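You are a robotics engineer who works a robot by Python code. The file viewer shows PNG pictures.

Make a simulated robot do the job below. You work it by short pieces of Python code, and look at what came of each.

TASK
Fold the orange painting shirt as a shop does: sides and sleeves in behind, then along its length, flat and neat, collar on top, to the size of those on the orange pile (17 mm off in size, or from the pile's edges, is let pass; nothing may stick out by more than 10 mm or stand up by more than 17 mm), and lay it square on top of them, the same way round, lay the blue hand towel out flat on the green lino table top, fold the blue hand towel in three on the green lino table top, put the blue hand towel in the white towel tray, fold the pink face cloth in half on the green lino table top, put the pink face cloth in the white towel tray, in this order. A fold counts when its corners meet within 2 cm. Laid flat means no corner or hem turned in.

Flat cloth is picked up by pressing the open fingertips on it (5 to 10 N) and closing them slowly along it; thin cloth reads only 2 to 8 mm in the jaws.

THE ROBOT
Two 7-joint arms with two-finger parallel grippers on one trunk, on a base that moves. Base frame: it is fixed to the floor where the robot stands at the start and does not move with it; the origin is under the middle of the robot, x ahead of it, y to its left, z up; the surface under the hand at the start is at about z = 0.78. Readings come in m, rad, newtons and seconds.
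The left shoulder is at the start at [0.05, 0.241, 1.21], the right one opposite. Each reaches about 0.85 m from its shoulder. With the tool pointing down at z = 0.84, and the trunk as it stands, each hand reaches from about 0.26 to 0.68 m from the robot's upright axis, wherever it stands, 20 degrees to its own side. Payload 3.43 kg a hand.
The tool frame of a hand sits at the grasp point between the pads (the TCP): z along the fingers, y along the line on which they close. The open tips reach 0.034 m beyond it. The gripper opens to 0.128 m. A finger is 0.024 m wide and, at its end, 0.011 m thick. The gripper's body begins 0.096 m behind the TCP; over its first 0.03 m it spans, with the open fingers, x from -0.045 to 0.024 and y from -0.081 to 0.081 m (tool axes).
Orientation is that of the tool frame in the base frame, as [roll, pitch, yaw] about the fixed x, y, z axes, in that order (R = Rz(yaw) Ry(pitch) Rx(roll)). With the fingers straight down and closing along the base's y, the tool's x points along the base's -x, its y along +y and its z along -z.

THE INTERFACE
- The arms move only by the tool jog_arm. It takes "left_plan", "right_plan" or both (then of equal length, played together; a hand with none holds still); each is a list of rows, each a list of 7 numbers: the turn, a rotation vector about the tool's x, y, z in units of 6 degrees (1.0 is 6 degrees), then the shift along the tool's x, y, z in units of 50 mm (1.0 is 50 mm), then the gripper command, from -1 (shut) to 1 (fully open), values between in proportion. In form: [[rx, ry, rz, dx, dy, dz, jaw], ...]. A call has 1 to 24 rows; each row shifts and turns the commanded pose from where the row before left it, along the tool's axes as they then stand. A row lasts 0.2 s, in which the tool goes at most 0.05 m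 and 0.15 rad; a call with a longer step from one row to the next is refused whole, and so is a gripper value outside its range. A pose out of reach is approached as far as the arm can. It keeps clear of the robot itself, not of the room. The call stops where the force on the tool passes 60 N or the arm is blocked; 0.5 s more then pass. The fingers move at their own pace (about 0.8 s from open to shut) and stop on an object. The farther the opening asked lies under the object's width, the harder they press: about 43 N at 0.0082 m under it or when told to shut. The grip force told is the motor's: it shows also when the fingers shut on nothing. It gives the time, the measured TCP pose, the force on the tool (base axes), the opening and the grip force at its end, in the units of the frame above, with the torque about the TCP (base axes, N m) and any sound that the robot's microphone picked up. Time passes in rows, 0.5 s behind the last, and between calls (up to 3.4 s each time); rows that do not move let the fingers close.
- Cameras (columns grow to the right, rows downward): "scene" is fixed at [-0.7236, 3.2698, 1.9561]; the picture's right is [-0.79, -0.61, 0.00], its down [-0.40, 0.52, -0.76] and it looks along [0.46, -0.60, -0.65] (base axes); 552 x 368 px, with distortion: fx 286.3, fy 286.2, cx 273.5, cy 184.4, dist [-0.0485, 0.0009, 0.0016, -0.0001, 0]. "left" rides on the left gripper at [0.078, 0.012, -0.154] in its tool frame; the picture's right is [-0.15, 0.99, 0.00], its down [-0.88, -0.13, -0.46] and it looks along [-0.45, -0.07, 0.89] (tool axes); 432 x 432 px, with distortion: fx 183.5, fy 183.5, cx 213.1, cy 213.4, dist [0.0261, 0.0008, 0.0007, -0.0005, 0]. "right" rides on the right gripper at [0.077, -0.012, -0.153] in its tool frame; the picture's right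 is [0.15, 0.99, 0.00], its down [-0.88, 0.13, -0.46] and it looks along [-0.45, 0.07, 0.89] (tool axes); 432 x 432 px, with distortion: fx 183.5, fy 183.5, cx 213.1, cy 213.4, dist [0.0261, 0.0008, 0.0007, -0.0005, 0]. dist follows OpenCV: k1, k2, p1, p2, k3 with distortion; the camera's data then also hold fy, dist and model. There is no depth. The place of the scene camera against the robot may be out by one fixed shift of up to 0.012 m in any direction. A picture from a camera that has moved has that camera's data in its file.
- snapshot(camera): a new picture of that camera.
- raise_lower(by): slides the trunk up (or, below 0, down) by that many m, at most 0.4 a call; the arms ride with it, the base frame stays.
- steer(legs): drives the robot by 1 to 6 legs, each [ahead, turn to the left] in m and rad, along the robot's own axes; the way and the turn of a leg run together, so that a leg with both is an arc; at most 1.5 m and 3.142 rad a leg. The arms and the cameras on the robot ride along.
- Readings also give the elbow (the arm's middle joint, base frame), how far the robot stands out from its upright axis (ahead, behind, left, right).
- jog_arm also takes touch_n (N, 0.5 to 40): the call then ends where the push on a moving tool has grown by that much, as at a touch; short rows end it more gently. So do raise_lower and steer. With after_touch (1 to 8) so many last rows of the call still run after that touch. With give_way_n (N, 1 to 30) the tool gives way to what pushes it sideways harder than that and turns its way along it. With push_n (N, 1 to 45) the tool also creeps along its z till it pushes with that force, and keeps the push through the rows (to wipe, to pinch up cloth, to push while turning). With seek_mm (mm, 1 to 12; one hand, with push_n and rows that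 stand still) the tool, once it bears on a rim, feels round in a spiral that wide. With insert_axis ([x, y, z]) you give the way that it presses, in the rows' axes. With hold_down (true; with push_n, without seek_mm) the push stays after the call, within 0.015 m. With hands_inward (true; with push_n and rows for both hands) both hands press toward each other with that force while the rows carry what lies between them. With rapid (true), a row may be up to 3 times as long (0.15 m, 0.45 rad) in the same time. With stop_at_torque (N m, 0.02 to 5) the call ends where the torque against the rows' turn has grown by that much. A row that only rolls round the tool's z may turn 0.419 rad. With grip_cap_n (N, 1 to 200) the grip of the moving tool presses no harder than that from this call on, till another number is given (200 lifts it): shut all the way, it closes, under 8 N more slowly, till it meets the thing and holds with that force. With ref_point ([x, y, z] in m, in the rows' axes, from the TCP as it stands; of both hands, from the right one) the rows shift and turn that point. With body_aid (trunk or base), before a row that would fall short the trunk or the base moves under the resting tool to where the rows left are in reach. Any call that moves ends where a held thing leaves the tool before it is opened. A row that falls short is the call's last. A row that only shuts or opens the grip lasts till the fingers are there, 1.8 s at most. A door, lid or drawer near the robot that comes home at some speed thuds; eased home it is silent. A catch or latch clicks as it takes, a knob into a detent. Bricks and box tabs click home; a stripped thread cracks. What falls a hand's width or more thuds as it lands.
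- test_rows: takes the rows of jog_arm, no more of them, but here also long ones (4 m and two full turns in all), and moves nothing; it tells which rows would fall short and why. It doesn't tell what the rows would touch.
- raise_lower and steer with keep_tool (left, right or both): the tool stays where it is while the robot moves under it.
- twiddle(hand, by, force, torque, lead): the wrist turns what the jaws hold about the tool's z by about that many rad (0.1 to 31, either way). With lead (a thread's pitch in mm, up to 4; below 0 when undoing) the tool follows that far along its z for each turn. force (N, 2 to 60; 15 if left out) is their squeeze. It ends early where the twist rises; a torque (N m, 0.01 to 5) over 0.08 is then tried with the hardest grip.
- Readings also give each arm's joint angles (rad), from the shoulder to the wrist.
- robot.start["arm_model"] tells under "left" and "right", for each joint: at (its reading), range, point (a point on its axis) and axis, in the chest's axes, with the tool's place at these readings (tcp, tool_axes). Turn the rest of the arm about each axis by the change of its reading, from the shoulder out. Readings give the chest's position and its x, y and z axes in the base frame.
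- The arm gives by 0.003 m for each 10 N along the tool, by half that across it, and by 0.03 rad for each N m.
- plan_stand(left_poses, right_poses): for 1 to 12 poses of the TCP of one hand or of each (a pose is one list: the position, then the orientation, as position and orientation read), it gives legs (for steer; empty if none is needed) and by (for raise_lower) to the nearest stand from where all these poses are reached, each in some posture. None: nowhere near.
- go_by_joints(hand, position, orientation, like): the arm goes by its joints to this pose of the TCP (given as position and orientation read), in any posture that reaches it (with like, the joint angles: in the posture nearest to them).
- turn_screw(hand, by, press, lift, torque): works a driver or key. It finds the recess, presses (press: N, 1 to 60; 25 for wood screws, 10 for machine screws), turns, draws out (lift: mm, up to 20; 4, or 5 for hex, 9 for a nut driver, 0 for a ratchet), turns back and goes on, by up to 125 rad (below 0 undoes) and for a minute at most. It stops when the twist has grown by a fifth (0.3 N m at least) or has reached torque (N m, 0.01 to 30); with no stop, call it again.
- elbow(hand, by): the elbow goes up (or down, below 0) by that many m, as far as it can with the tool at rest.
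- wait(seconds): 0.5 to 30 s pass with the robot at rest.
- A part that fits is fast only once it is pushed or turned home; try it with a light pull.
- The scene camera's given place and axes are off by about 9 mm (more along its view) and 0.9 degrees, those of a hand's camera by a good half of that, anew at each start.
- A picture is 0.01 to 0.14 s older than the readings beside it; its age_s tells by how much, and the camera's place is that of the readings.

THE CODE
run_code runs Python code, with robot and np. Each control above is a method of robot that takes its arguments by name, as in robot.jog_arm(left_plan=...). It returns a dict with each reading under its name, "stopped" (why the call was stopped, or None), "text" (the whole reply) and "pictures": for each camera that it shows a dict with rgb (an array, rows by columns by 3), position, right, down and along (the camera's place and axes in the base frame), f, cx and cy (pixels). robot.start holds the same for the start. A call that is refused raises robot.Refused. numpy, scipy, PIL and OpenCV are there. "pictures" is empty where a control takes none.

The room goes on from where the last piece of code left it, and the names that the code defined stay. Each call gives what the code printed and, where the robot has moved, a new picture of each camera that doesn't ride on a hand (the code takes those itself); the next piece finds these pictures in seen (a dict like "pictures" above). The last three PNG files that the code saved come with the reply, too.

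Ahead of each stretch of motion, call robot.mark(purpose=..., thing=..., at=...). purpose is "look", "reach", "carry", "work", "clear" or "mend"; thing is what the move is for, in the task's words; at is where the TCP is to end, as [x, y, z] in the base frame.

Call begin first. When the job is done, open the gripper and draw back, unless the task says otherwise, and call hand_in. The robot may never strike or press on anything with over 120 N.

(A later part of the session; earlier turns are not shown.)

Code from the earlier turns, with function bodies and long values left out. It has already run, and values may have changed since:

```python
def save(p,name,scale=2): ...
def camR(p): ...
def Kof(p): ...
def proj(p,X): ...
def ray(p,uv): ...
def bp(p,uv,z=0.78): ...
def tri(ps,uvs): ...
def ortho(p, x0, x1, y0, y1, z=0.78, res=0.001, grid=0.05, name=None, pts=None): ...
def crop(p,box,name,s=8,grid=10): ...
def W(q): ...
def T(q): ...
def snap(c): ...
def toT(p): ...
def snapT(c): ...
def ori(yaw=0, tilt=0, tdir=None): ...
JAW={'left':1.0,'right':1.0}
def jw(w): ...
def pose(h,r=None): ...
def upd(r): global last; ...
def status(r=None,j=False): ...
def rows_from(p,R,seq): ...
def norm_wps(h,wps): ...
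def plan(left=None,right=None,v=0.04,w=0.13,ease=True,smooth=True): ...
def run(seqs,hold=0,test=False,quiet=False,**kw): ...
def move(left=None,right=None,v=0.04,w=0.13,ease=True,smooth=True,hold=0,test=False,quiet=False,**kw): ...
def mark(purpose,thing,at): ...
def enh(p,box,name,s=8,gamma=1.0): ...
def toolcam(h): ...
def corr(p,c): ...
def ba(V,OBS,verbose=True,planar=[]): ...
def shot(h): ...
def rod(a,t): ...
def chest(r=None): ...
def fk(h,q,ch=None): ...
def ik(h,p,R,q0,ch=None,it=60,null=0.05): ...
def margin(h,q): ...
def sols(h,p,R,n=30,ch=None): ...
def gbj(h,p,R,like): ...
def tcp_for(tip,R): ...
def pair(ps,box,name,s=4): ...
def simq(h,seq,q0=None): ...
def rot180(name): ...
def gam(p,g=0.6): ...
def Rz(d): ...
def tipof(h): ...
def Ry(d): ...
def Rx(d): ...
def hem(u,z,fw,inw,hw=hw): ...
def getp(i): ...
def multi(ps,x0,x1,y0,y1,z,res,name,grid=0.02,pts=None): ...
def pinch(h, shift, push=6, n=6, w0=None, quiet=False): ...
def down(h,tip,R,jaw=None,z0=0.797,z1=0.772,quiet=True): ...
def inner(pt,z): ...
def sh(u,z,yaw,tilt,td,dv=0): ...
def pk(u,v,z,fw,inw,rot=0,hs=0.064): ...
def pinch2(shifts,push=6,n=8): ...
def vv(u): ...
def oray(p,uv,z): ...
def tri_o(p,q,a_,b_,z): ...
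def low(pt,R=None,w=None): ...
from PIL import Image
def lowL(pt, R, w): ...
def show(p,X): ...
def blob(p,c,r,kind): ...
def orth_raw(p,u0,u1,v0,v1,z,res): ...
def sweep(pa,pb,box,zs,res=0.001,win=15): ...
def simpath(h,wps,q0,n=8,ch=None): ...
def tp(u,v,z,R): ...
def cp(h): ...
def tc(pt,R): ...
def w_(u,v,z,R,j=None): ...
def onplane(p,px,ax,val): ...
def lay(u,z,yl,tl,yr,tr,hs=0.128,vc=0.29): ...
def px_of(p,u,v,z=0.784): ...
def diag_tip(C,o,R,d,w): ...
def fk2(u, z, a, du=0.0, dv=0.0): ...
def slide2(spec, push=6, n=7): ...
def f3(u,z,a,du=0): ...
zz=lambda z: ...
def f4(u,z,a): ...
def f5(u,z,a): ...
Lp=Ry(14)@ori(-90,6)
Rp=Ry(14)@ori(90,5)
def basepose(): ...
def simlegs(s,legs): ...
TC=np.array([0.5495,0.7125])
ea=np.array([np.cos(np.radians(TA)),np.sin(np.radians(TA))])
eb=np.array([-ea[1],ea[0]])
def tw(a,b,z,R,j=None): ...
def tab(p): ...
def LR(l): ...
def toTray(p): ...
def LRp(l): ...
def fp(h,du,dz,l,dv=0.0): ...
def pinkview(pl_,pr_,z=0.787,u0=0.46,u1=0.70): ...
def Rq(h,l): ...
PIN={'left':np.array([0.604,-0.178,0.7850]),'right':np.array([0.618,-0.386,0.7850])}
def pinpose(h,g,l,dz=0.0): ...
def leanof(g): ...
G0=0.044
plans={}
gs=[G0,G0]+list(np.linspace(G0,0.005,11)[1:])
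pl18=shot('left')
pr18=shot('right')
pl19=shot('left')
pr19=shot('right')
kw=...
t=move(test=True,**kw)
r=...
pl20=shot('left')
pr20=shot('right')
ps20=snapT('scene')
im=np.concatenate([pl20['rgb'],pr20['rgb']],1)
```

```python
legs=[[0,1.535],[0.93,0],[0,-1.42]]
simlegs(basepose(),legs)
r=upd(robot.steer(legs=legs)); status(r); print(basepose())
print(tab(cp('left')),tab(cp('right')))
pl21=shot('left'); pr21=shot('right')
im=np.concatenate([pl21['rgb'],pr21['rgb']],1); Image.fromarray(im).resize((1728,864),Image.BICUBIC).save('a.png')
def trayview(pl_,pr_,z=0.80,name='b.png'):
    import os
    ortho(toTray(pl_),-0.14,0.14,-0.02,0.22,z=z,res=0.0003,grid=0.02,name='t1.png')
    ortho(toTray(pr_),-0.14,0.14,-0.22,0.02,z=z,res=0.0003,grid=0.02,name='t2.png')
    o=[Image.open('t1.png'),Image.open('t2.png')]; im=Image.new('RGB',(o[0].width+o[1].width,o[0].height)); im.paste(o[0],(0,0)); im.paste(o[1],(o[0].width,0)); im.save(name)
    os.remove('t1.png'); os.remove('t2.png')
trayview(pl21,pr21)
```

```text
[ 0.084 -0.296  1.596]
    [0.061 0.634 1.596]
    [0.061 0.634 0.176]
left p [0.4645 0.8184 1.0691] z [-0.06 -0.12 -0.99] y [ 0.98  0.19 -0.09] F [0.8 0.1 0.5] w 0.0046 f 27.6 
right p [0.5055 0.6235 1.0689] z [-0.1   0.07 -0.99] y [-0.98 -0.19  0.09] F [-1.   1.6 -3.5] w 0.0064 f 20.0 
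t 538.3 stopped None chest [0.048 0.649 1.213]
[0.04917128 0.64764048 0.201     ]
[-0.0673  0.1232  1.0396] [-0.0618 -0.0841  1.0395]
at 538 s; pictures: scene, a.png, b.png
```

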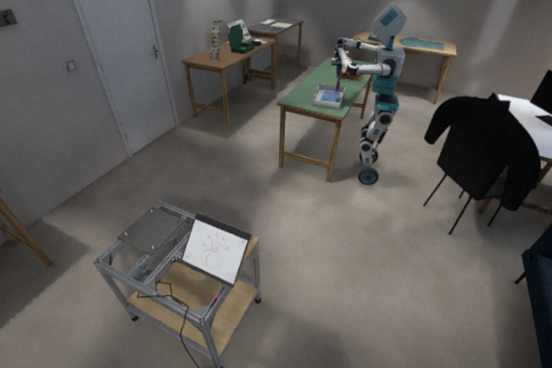

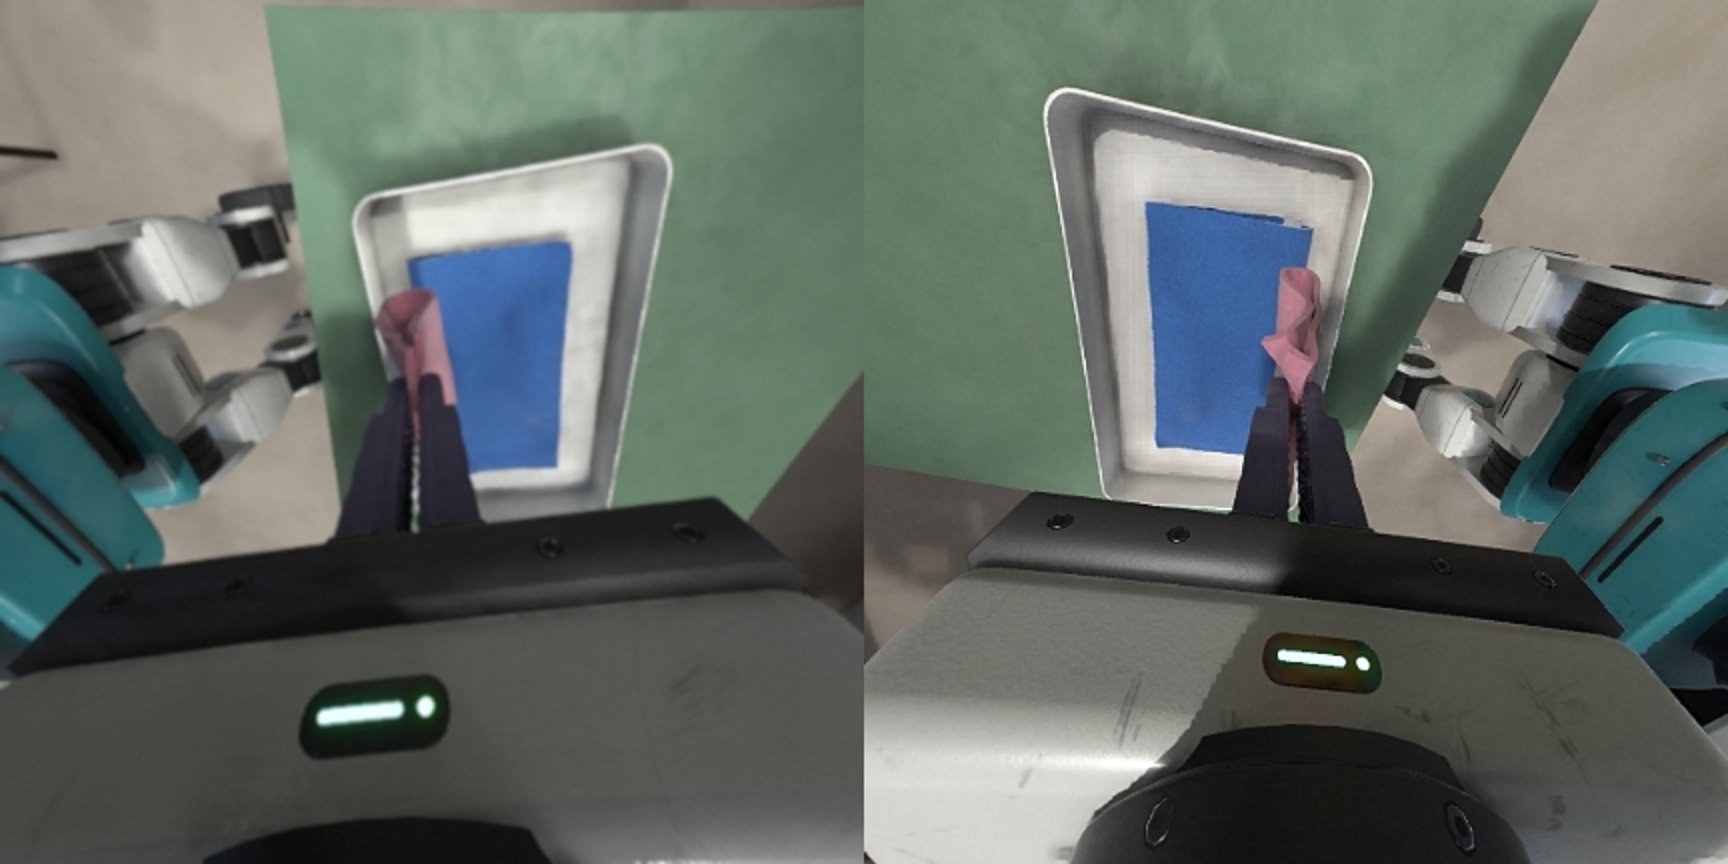

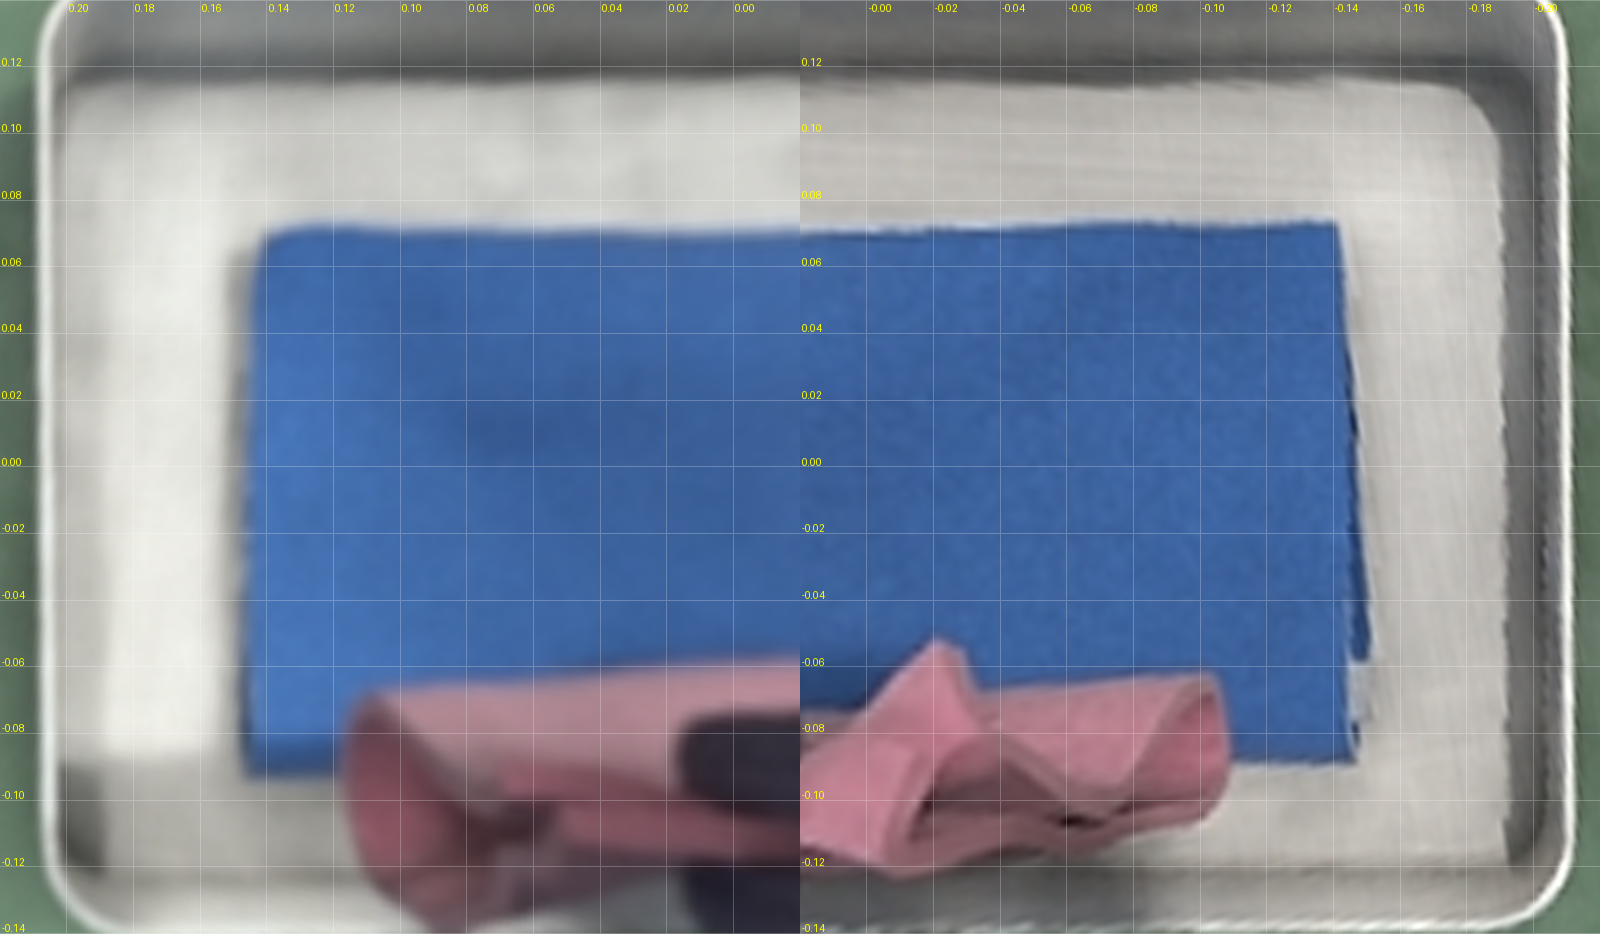

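```python
crop(pr20,(180,125,255,220),'t1.png',s=10,grid=0); crop(pr21,(180,125,255,220),'t2.png',s=10,grid=0)
o=[Image.open('t1.png'),Image.open('t2.png')]; im=Image.new('RGB',(1500,950)); im.paste(o[0],(0,0)); im.paste(o[1],(750,0)); im.save('a.png')
import os; os.remove('t1.png'); os.remove('t2.png')
BL,BR=0.1095,-0.098
pth=[(-0.062,0.96,5),(-0.061,0.925,5),(-0.056,0.908,6),(-0.040,0.893,8),(-0.012,0.873,11),(0.014,0.849,13),(0.030,0.830,14),(0.037,0.821,14)]
kw=dict(left=[tw(a,BL,z,LR(l)[0]) for a,z,l in pth],right=[tw(a,BR,z,LR(l)[1]) for a,z,l in pth],v=0.016)
t=move(test=True,**kw)
t=move(test=True,left=[tw(0.055,BL,0.821,LR(14)[0])],right=[tw(0.055,BR,0.821,LR(14)[1])])
```

```text
TEST 18 every row is in reach
TEST 8 every row is in reach
at 538 s; pictures: scene, a.png
```

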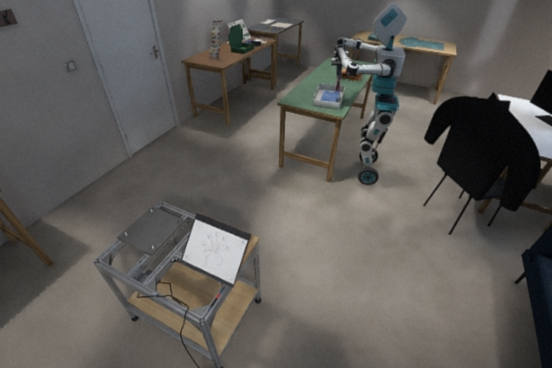

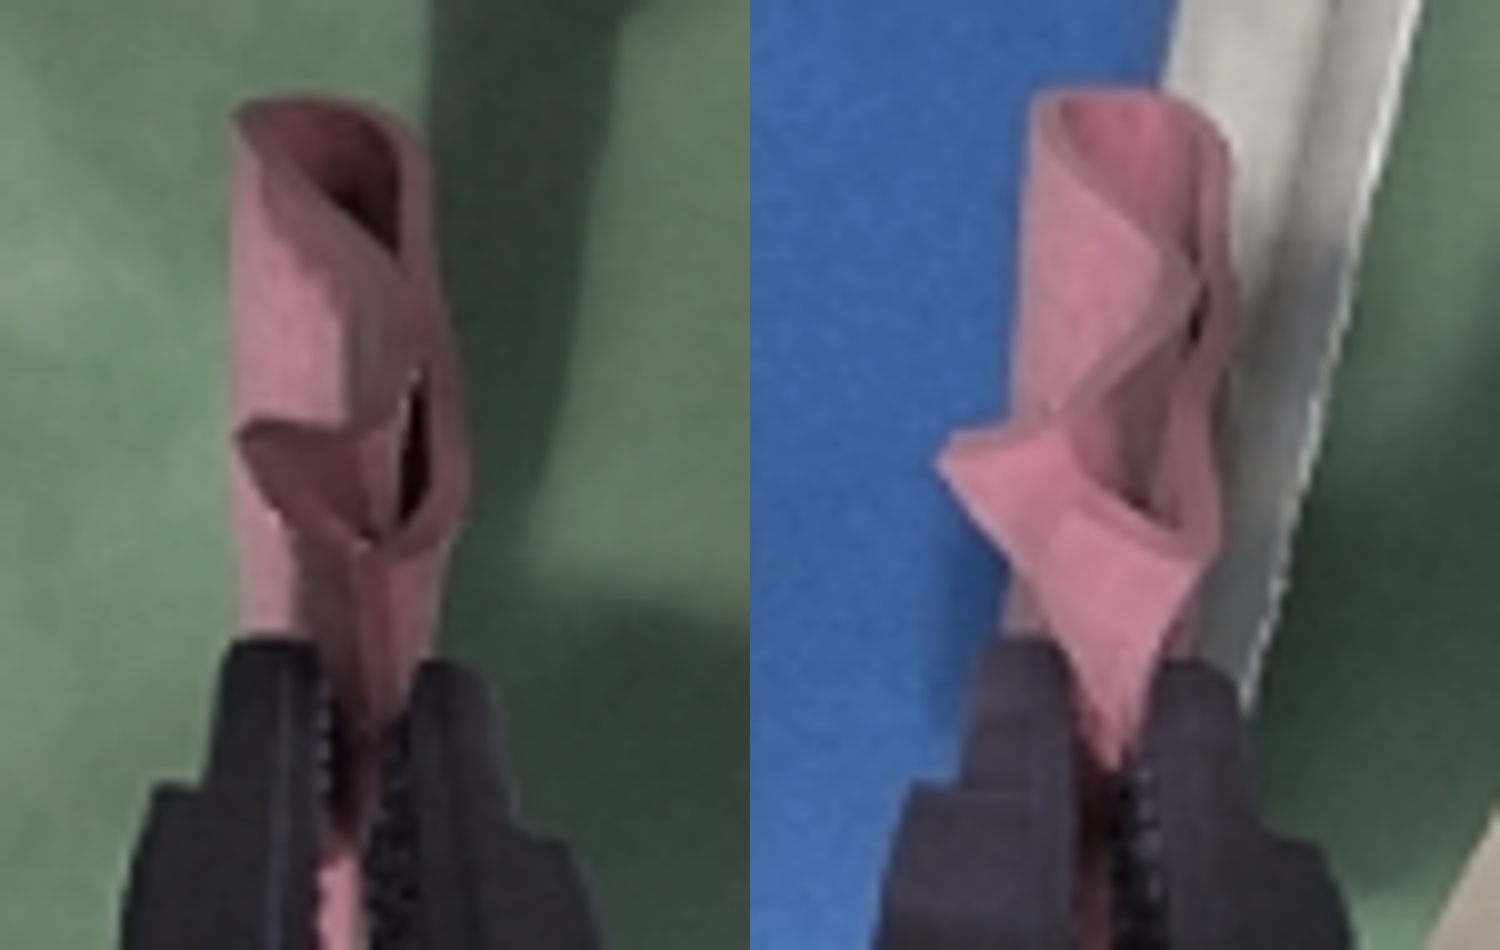

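```python
pth=[(-0.062,0.96,5),(-0.061,0.925,5),(-0.056,0.908,6),(-0.040,0.893,8),(-0.012,0.873,11),(0.014,0.850,13),(0.029,0.833,14),(0.035,0.825,14)]
kw=dict(left=[tw(a,BL,z,LR(l)[0]) for a,z,l in pth],right=[tw(a,BR,z,LR(l)[1]) for a,z,l in pth],v=0.015)
r=move(**kw)
print(tab(cp('left')),tab(cp('right')))
pl22=shot('left'); pr22=shot('right')
im=np.concatenate([pl22['rgb'][100:260,90:290],pr22['rgb'][100:260,140:340]],1); Image.fromarray(im).resize((2000,800),Image.BICUBIC).save('a.png')
trayview(pl22,pr22,z=0.808)
```

```text
left p [0.5717 0.824  0.8542] z [-0.22 -0.14 -0.97] y [ 0.95  0.17 -0.24] F [-0.6  1.3  0.2] w 0.0046 f 27.5 
right p [0.6075 0.6278 0.8537] z [-0.25  0.04 -0.97] y [-0.95 -0.17  0.24] F [-3.5  3.  -3.4] w 0.0064 f 19.8 
t 543.2 stopped None chest [0.048 0.649 1.213]
  | left joints allow a turn about the tool's z of: [1.92, -4.014] | right joints allow a turn about the tool's z of: [3.84, -1.92]
[0.0346 0.1098 0.8255] [ 0.0348 -0.0983  0.8251]
at 543 s; pictures: scene, a.png, b.png
```

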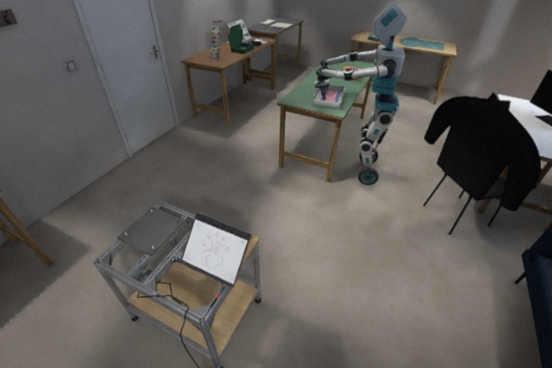

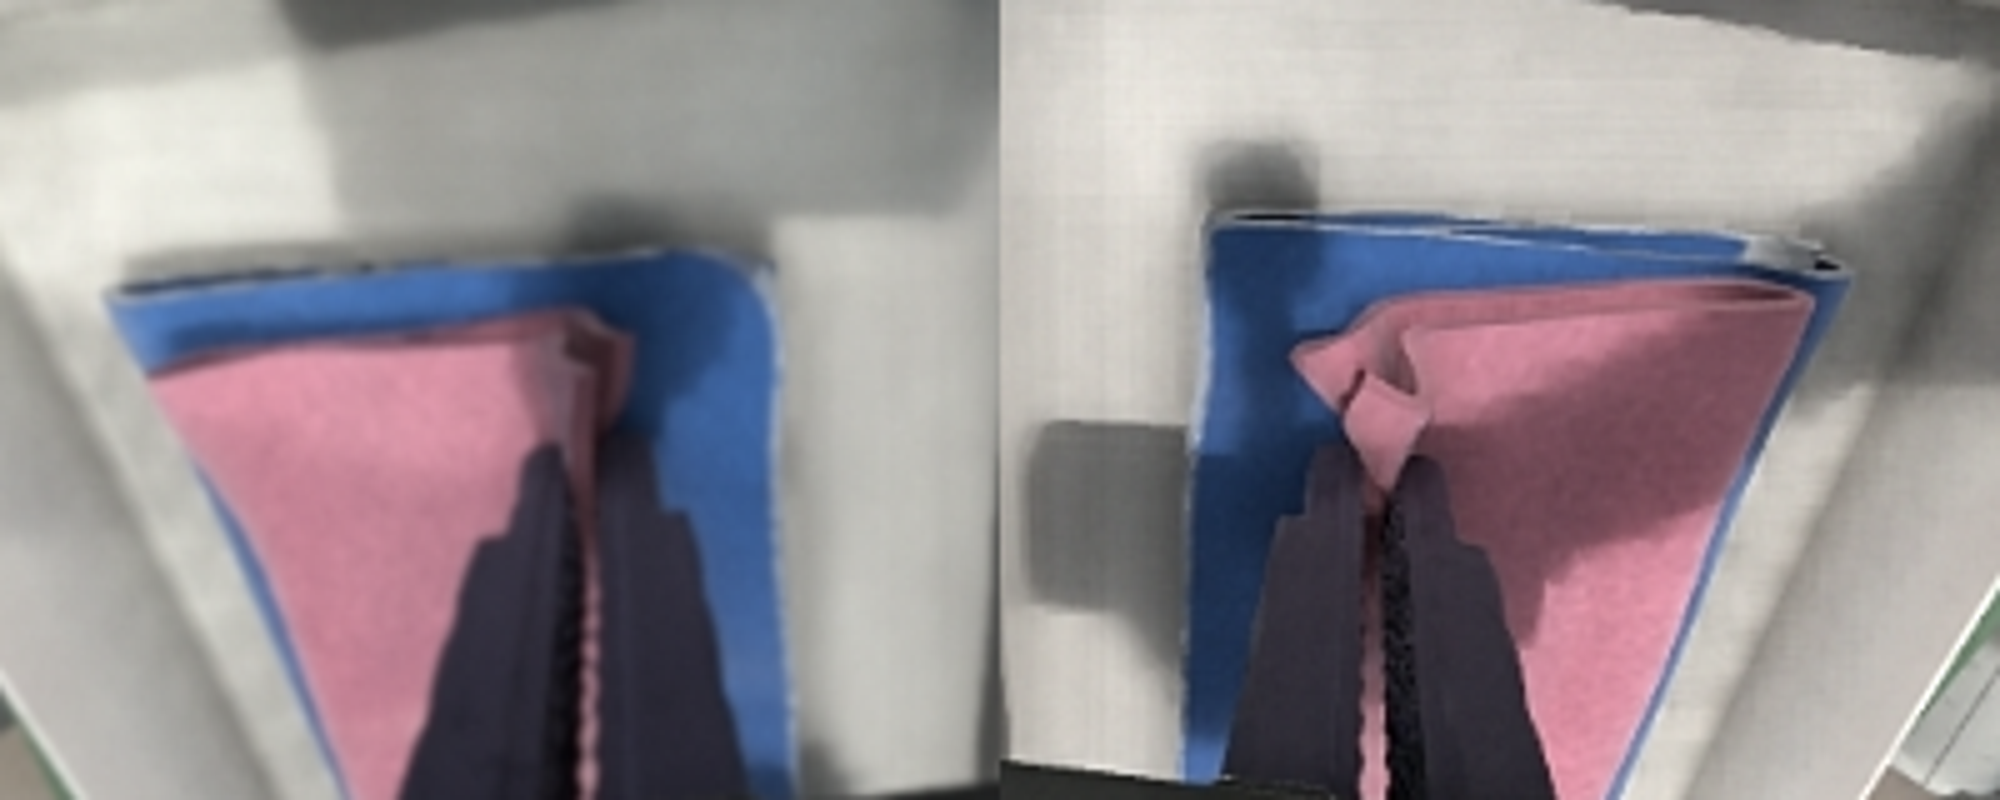

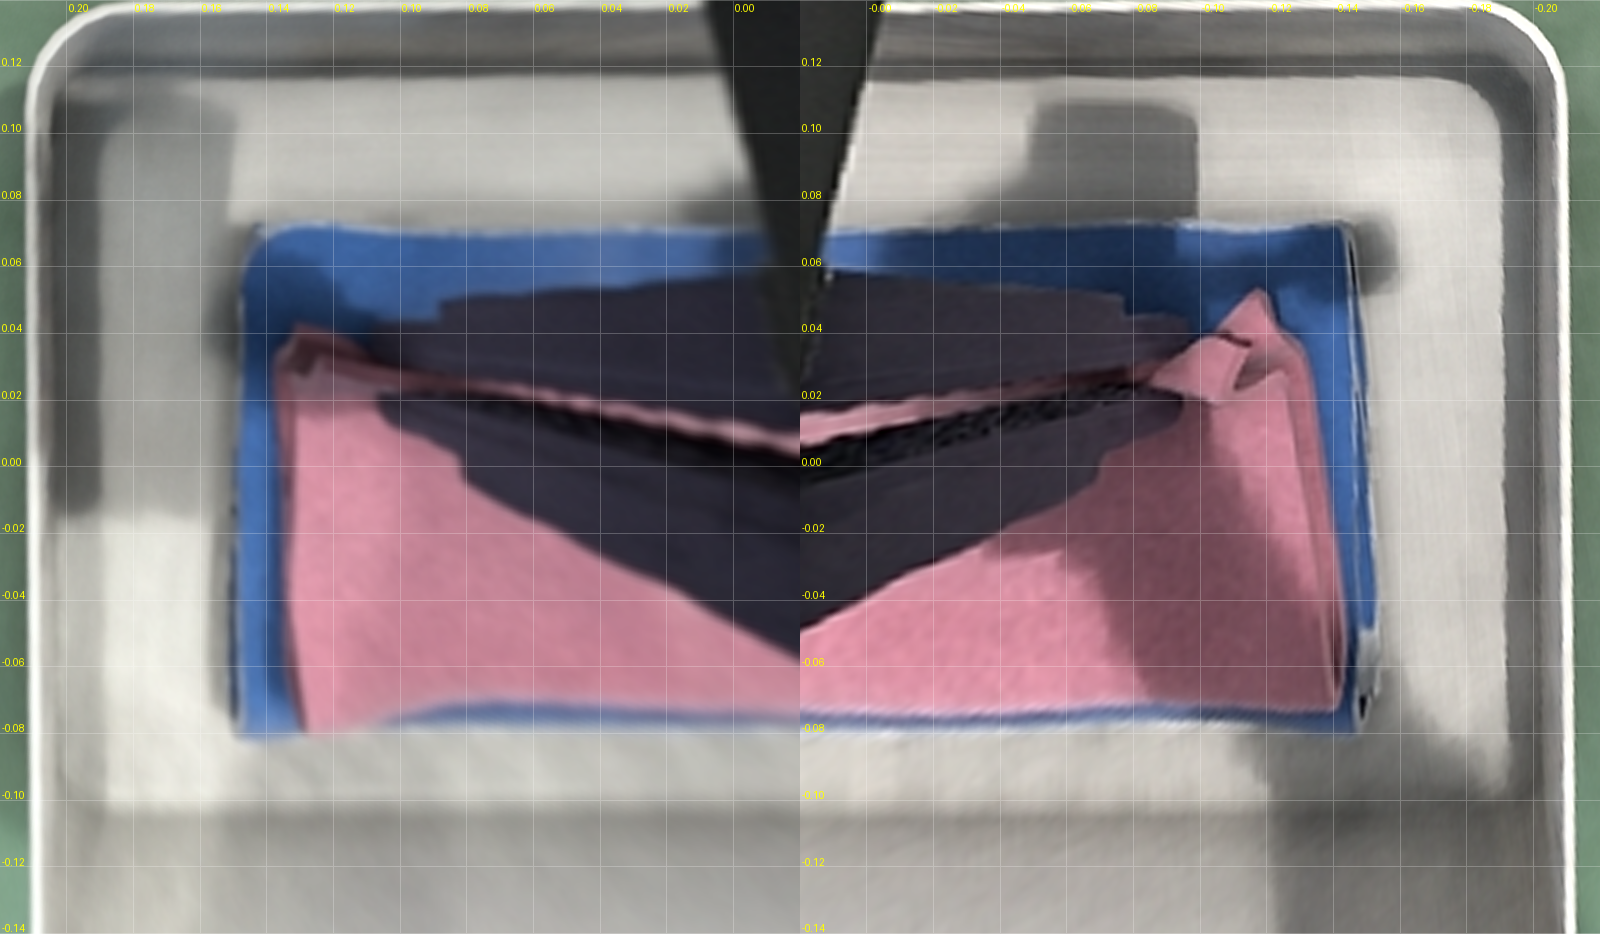

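```python
mark('clear','pink face cloth',tw(0.05,BL,0.89,LR(10)[0])[0])
j=jw(0.048)
r=move(left=[tw(0.050,BL,0.826,Lp,j)],right=[tw(0.050,BR,0.826,Rp,j)],v=0.005,hold=1,ease=False,quiet=True)
r=move(left=[tw(0.057,BL,0.85,Lp,j),tw(0.050,BL,0.89,LR(10)[0],j)],right=[tw(0.057,BR,0.85,Rp,j),tw(0.050,BR,0.89,LR(10)[1],j)],v=0.018)
pl23=shot('left'); pr23=shot('right')
im=np.concatenate([pl23['rgb'][100:260,90:290],pr23['rgb'][100:260,140:340]],1); Image.fromarray(im).resize((2000,800),Image.BICUBIC).save('a.png')
trayview(pl23,pr23,z=0.808)
```

```text
left p [0.5853 0.8275 0.919 ] z [-0.15 -0.13 -0.98] y [ 0.97  0.17 -0.17] F [ 1.6  0.1 -0.7] w 0.0478 f 0.0 
right p [0.6213 0.6296 0.92  ] z [-0.19  0.06 -0.98] y [-0.97 -0.17  0.18] F [ 0.1  2.6 -3. ] w 0.048 f 0.0 
t 545.9 stopped None chest [0.048 0.649 1.213]
  | left joints allow a turn about the tool's z of: [2.094, -3.84] | right joints allow a turn about the tool's z of: [3.84, -2.094]
at 546 s; pictures: scene, a.png, b.png
```

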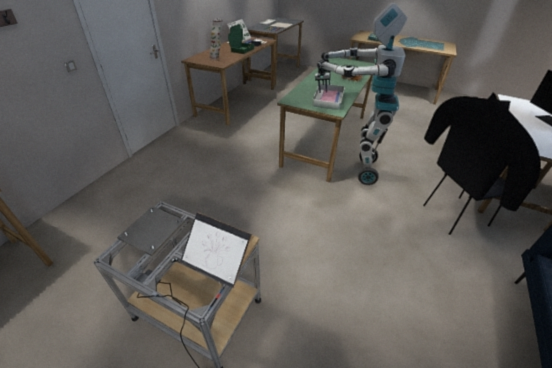

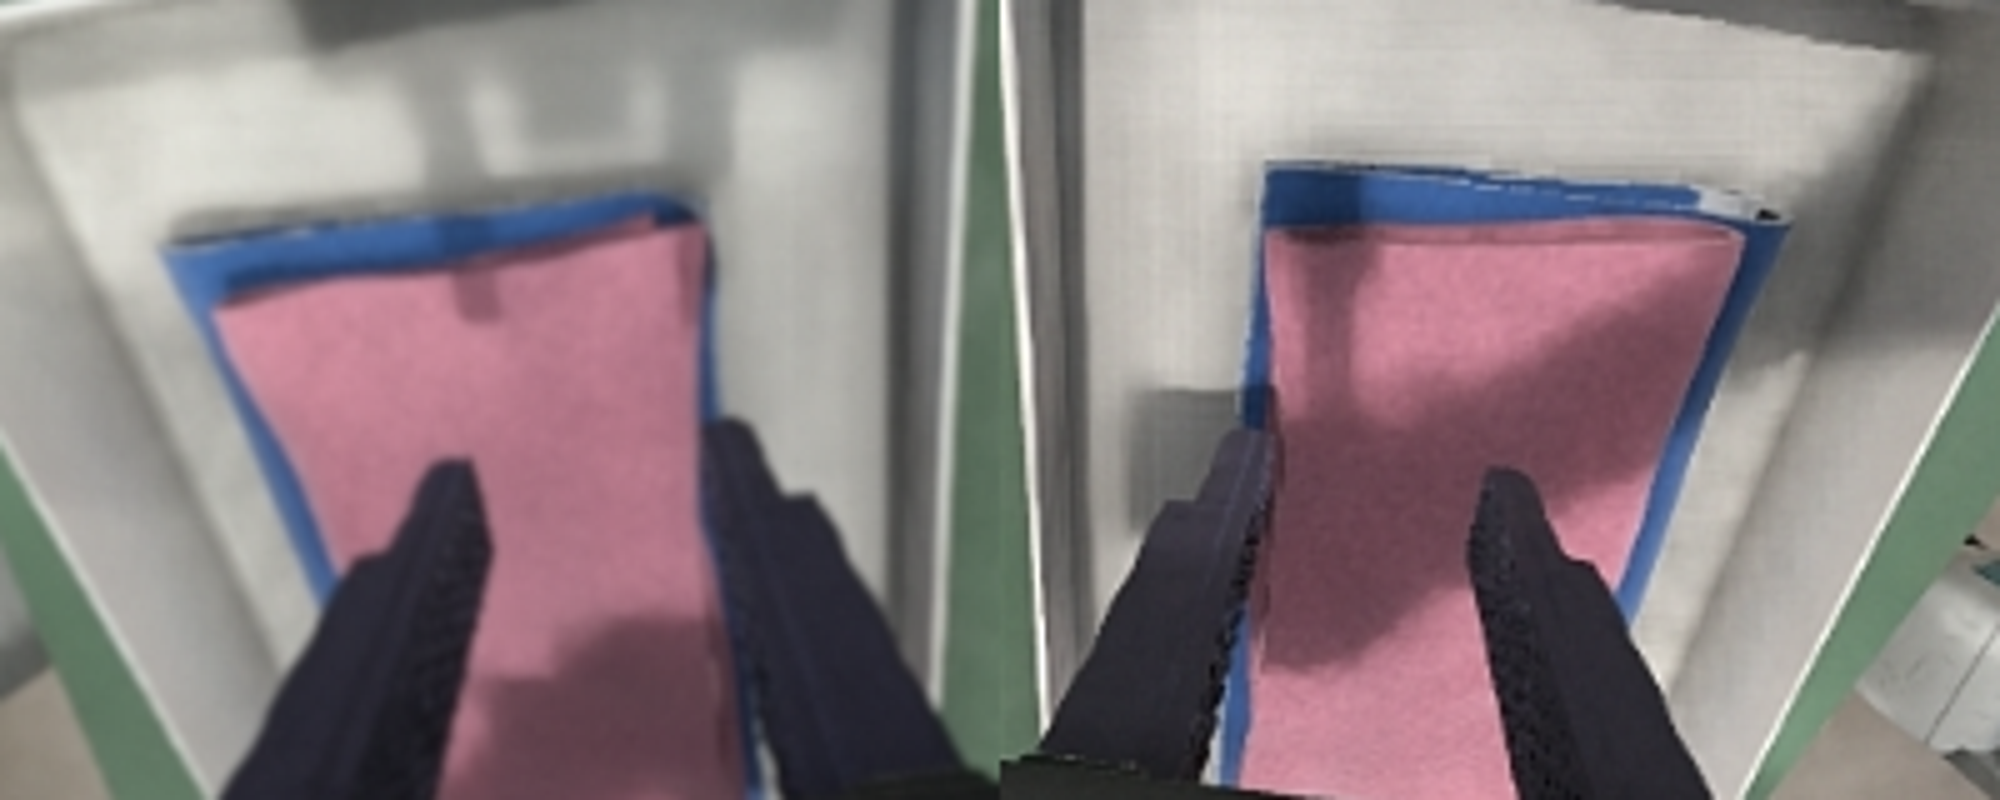

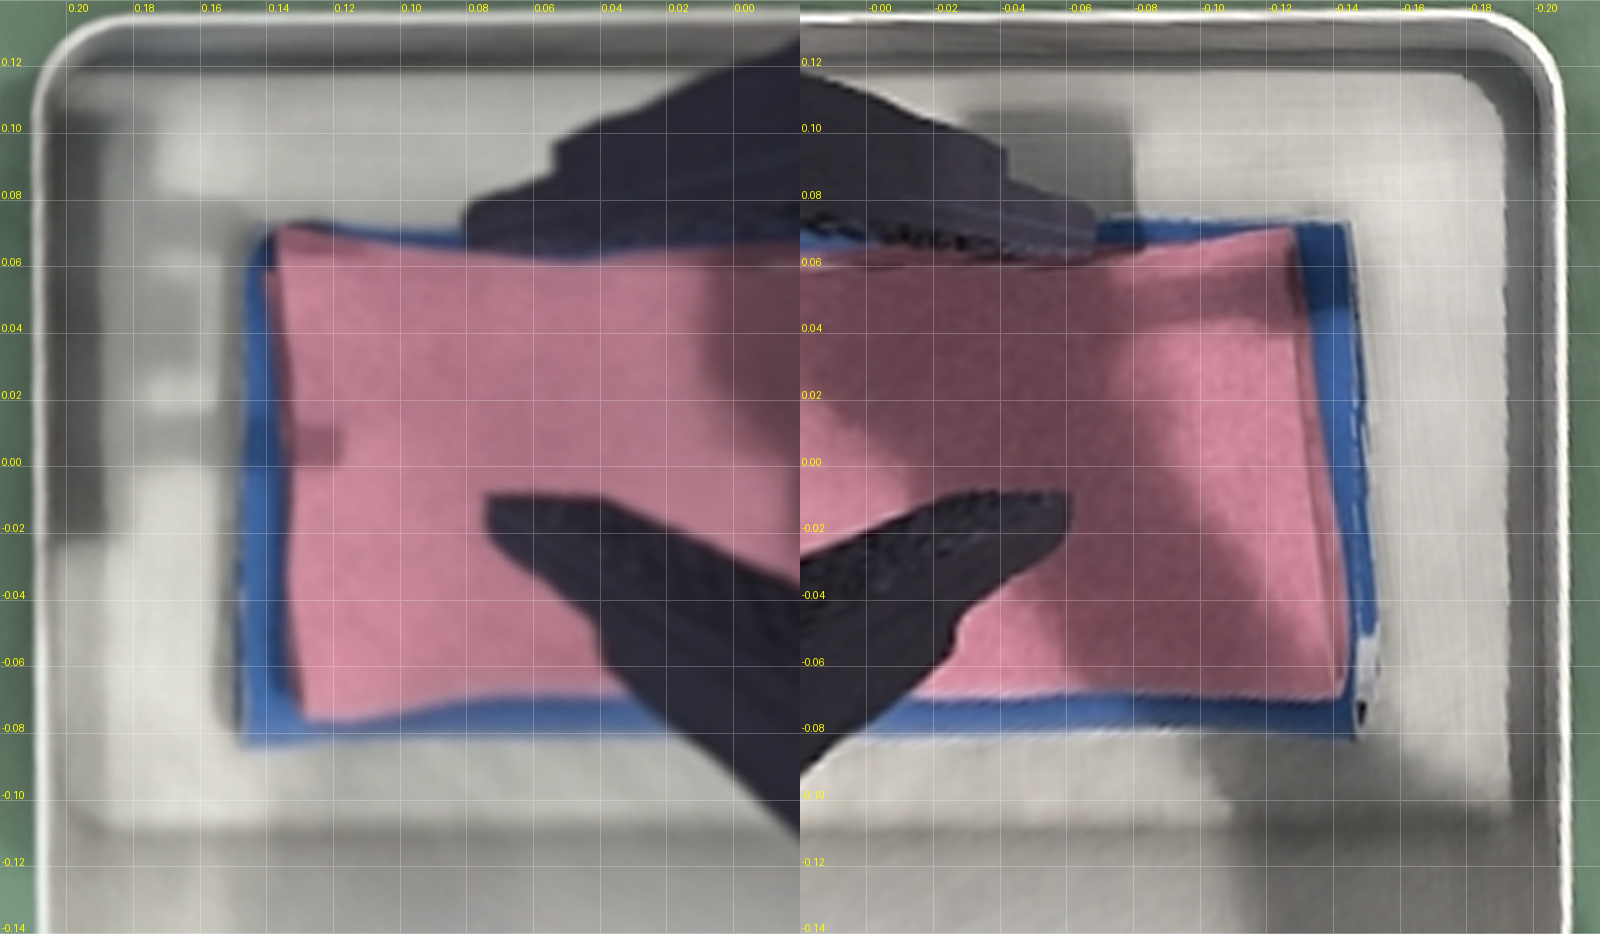

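```python
L0,R0=LR(0)
mark('clear','pink face cloth',tw(-0.10,0.15,1.0,L0)[0])
kw=dict(left=[tw(0.01,0.12,0.95,LR(6)[0],1.0),tw(-0.10,0.15,1.0,L0,1.0)],right=[tw(0.01,-0.11,0.95,LR(6)[1],1.0),tw(-0.10,-0.14,1.0,R0,1.0)],v=0.035)
t=move(test=True,**kw)
if 'short' not in t['text']:
    r=move(**kw)
pl24=shot('left'); pr24=shot('right'); ps24=snapT('scene')
im=np.concatenate([pl24['rgb'],pr24['rgb']],1); Image.fromarray(im).resize((1728,864),Image.BICUBIC).save('a.png')
def cz(p,a,b,name,h=22,s=14):
    q=TC+a*ea+b*eb; c=proj(p,np.array([[q[0],q[1],0.808]]))[0]
    crop(p,(int(c[0])-h,int(c[1])-h,int(c[0])+h,int(c[1])+h),name,s=s,grid=0); im=Image.open(name).copy(); os.remove(name); return im
ims=[cz(pl23,0.06,0.135,'t1.png'),cz(pr23,0.06,-0.125,'t1.png'),cz(pl24,0.06,0.135,'t1.png'),cz(pr24,0.06,-0.125,'t1.png')]
im=Image.new('RGB',(1232,1232))
for i,x in enumerate(ims): im.paste(x,((i%2)*616,(i//2)*616))
im.save('b.png')
crop(ps24,(270,40,390,130),'c.png',s=10,grid=0)
```

```text
TEST 7 every row is in reach
left p [0.4254 0.838  1.0305] z [ 0.02 -0.1  -0.99] y [ 0.98  0.18 -0.  ] F [-0.2 -0.1 -2.1] w 0.1277 f 0.0 
right p [0.4752 0.5605 1.0286] z [-0.01  0.09 -1.  ] y [-0.98 -0.18 -0.01] F [-0.2  2.4 -3.4] w 0.1281 f 0.1 
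t 547.7 stopped None chest [0.048 0.649 1.211]
  | left joints allow a turn about the tool's z of: [2.618, -3.316] | right joints allow a turn about the tool's z of: [3.316, -2.618]
at 548 s; pictures: scene, a.png, b.png, c.png
```

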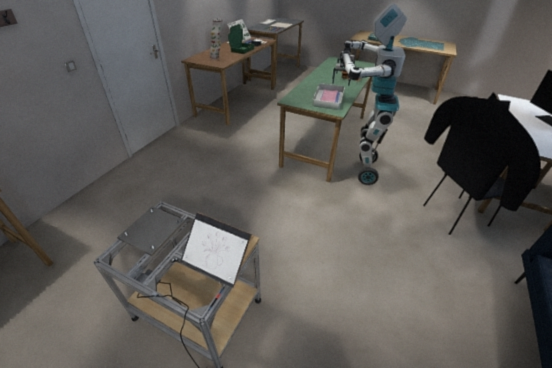

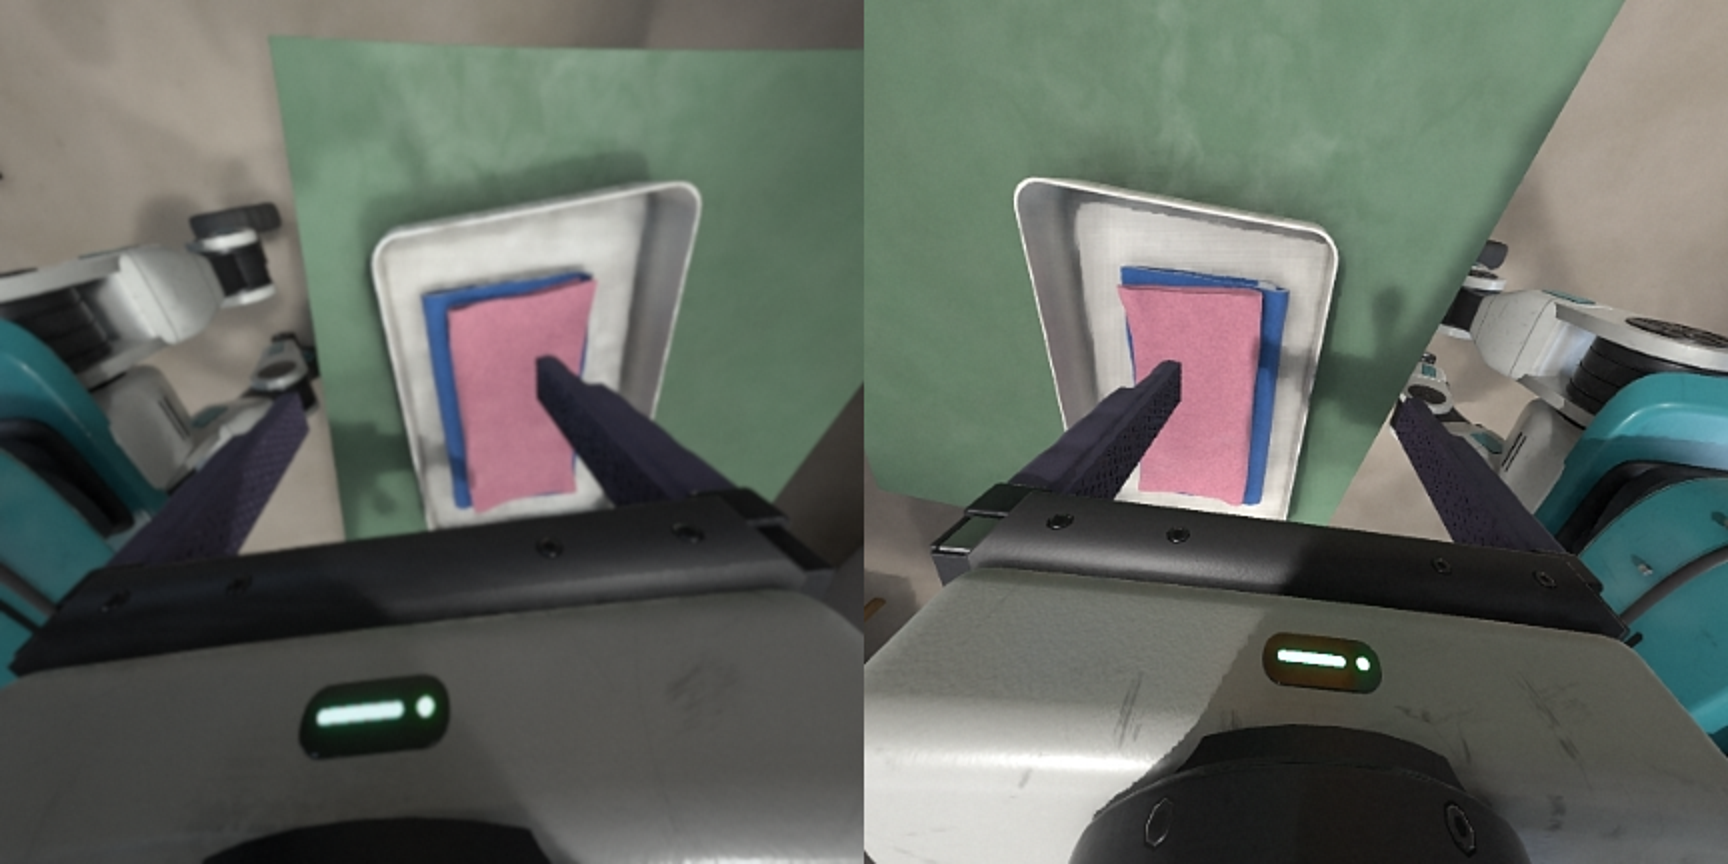

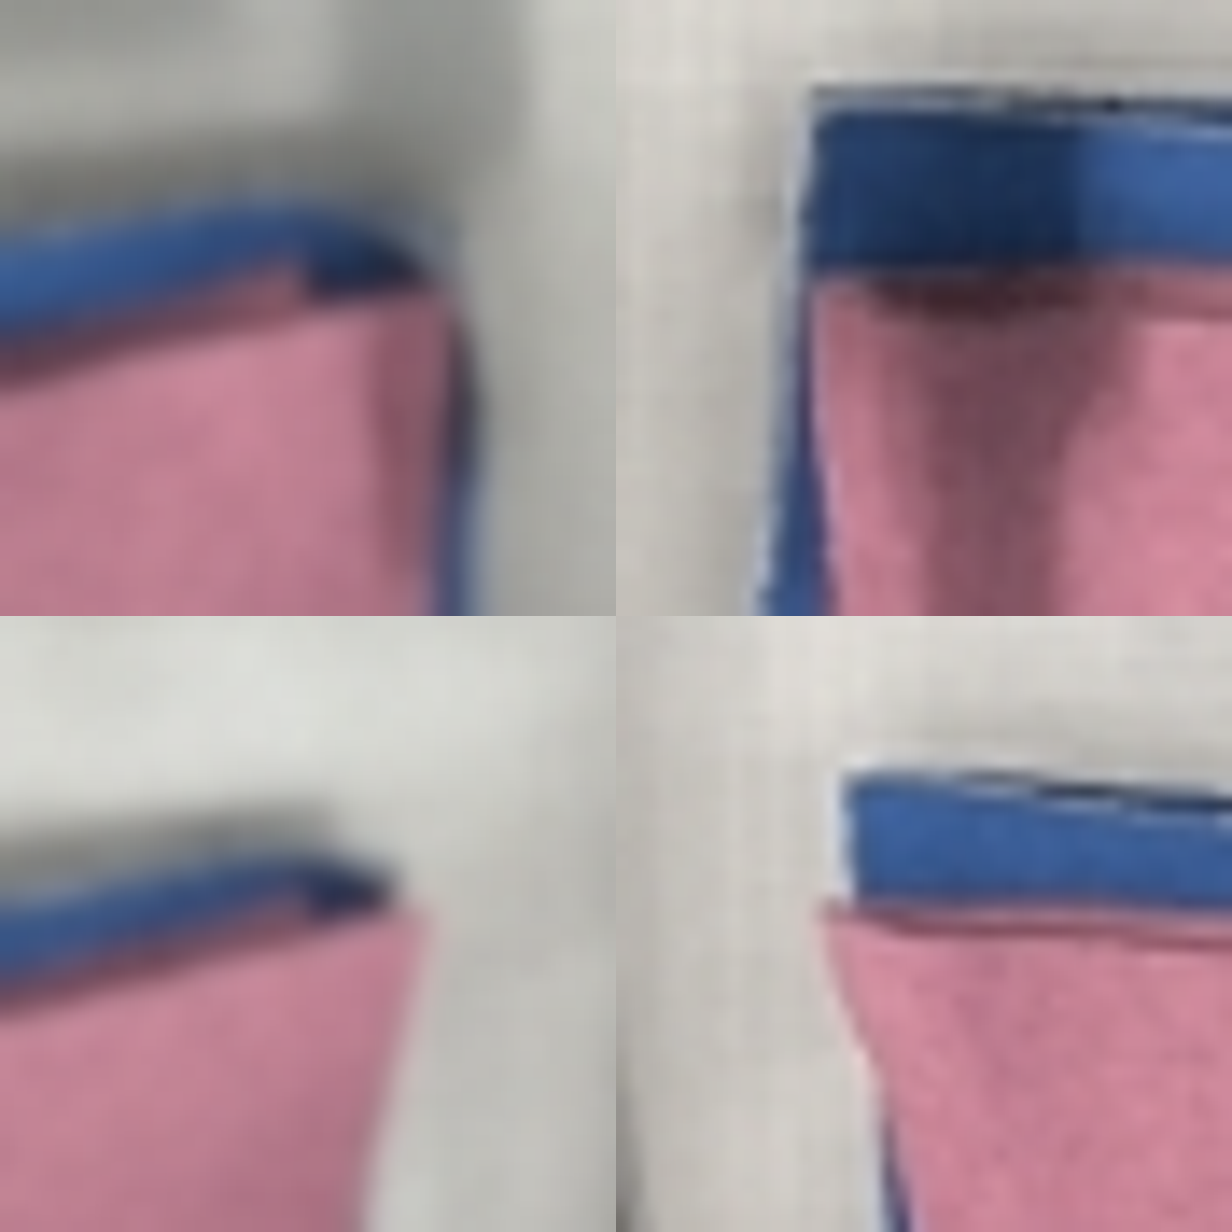

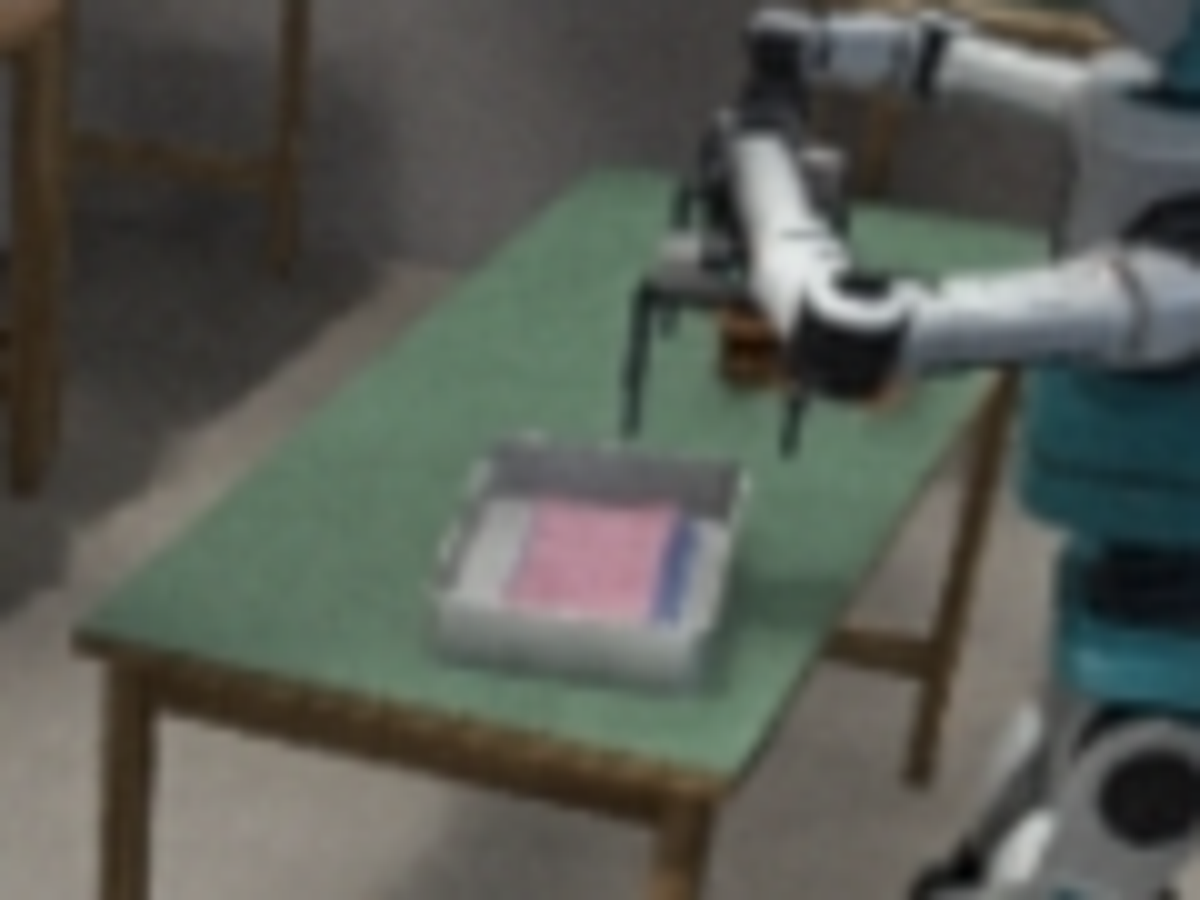

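```python
def pix(p,a,b,xy,h=22,s=14):
    q=TC+a*ea+b*eb; c=proj(p,np.array([[q[0],q[1],0.808]]))[0]
    return (int(c[0])-h+xy[0]/s-0.5,int(c[1])-h+xy[1]/s-0.5)
def tri2(obs):
    A=np.zeros((3,3)); bb=np.zeros(3)
    for p,uv in obs:
        o=np.asarray(p['position']); d=bp(p,uv,0.8)[0]-o; d/=np.linalg.norm(d); M=np.eye(3)-np.outer(d,d); A+=M; bb+=M@o
    return np.linalg.solve(A,bb)
top=tri2([(pl23,pix(pl23,0.06,0.135,(455,288))),(pl24,pix(pl24,0.06,0.135,(432,287)))])
bot=tri2([(pl23,pix(pl23,0.06,0.135,(303,253))),(pl24,pix(pl24,0.06,0.135,(305,270)))])
print(tab(top),tab(bot),np.linalg.norm(top-bot))
```

```text
[0.0728 0.138  0.8095] [0.0582 0.1412 0.8028] 0.016387845022726718
at 548 s; pictures: none, as the robot has not moved
```

Request:
hand_in()

```text
Handed in.
```

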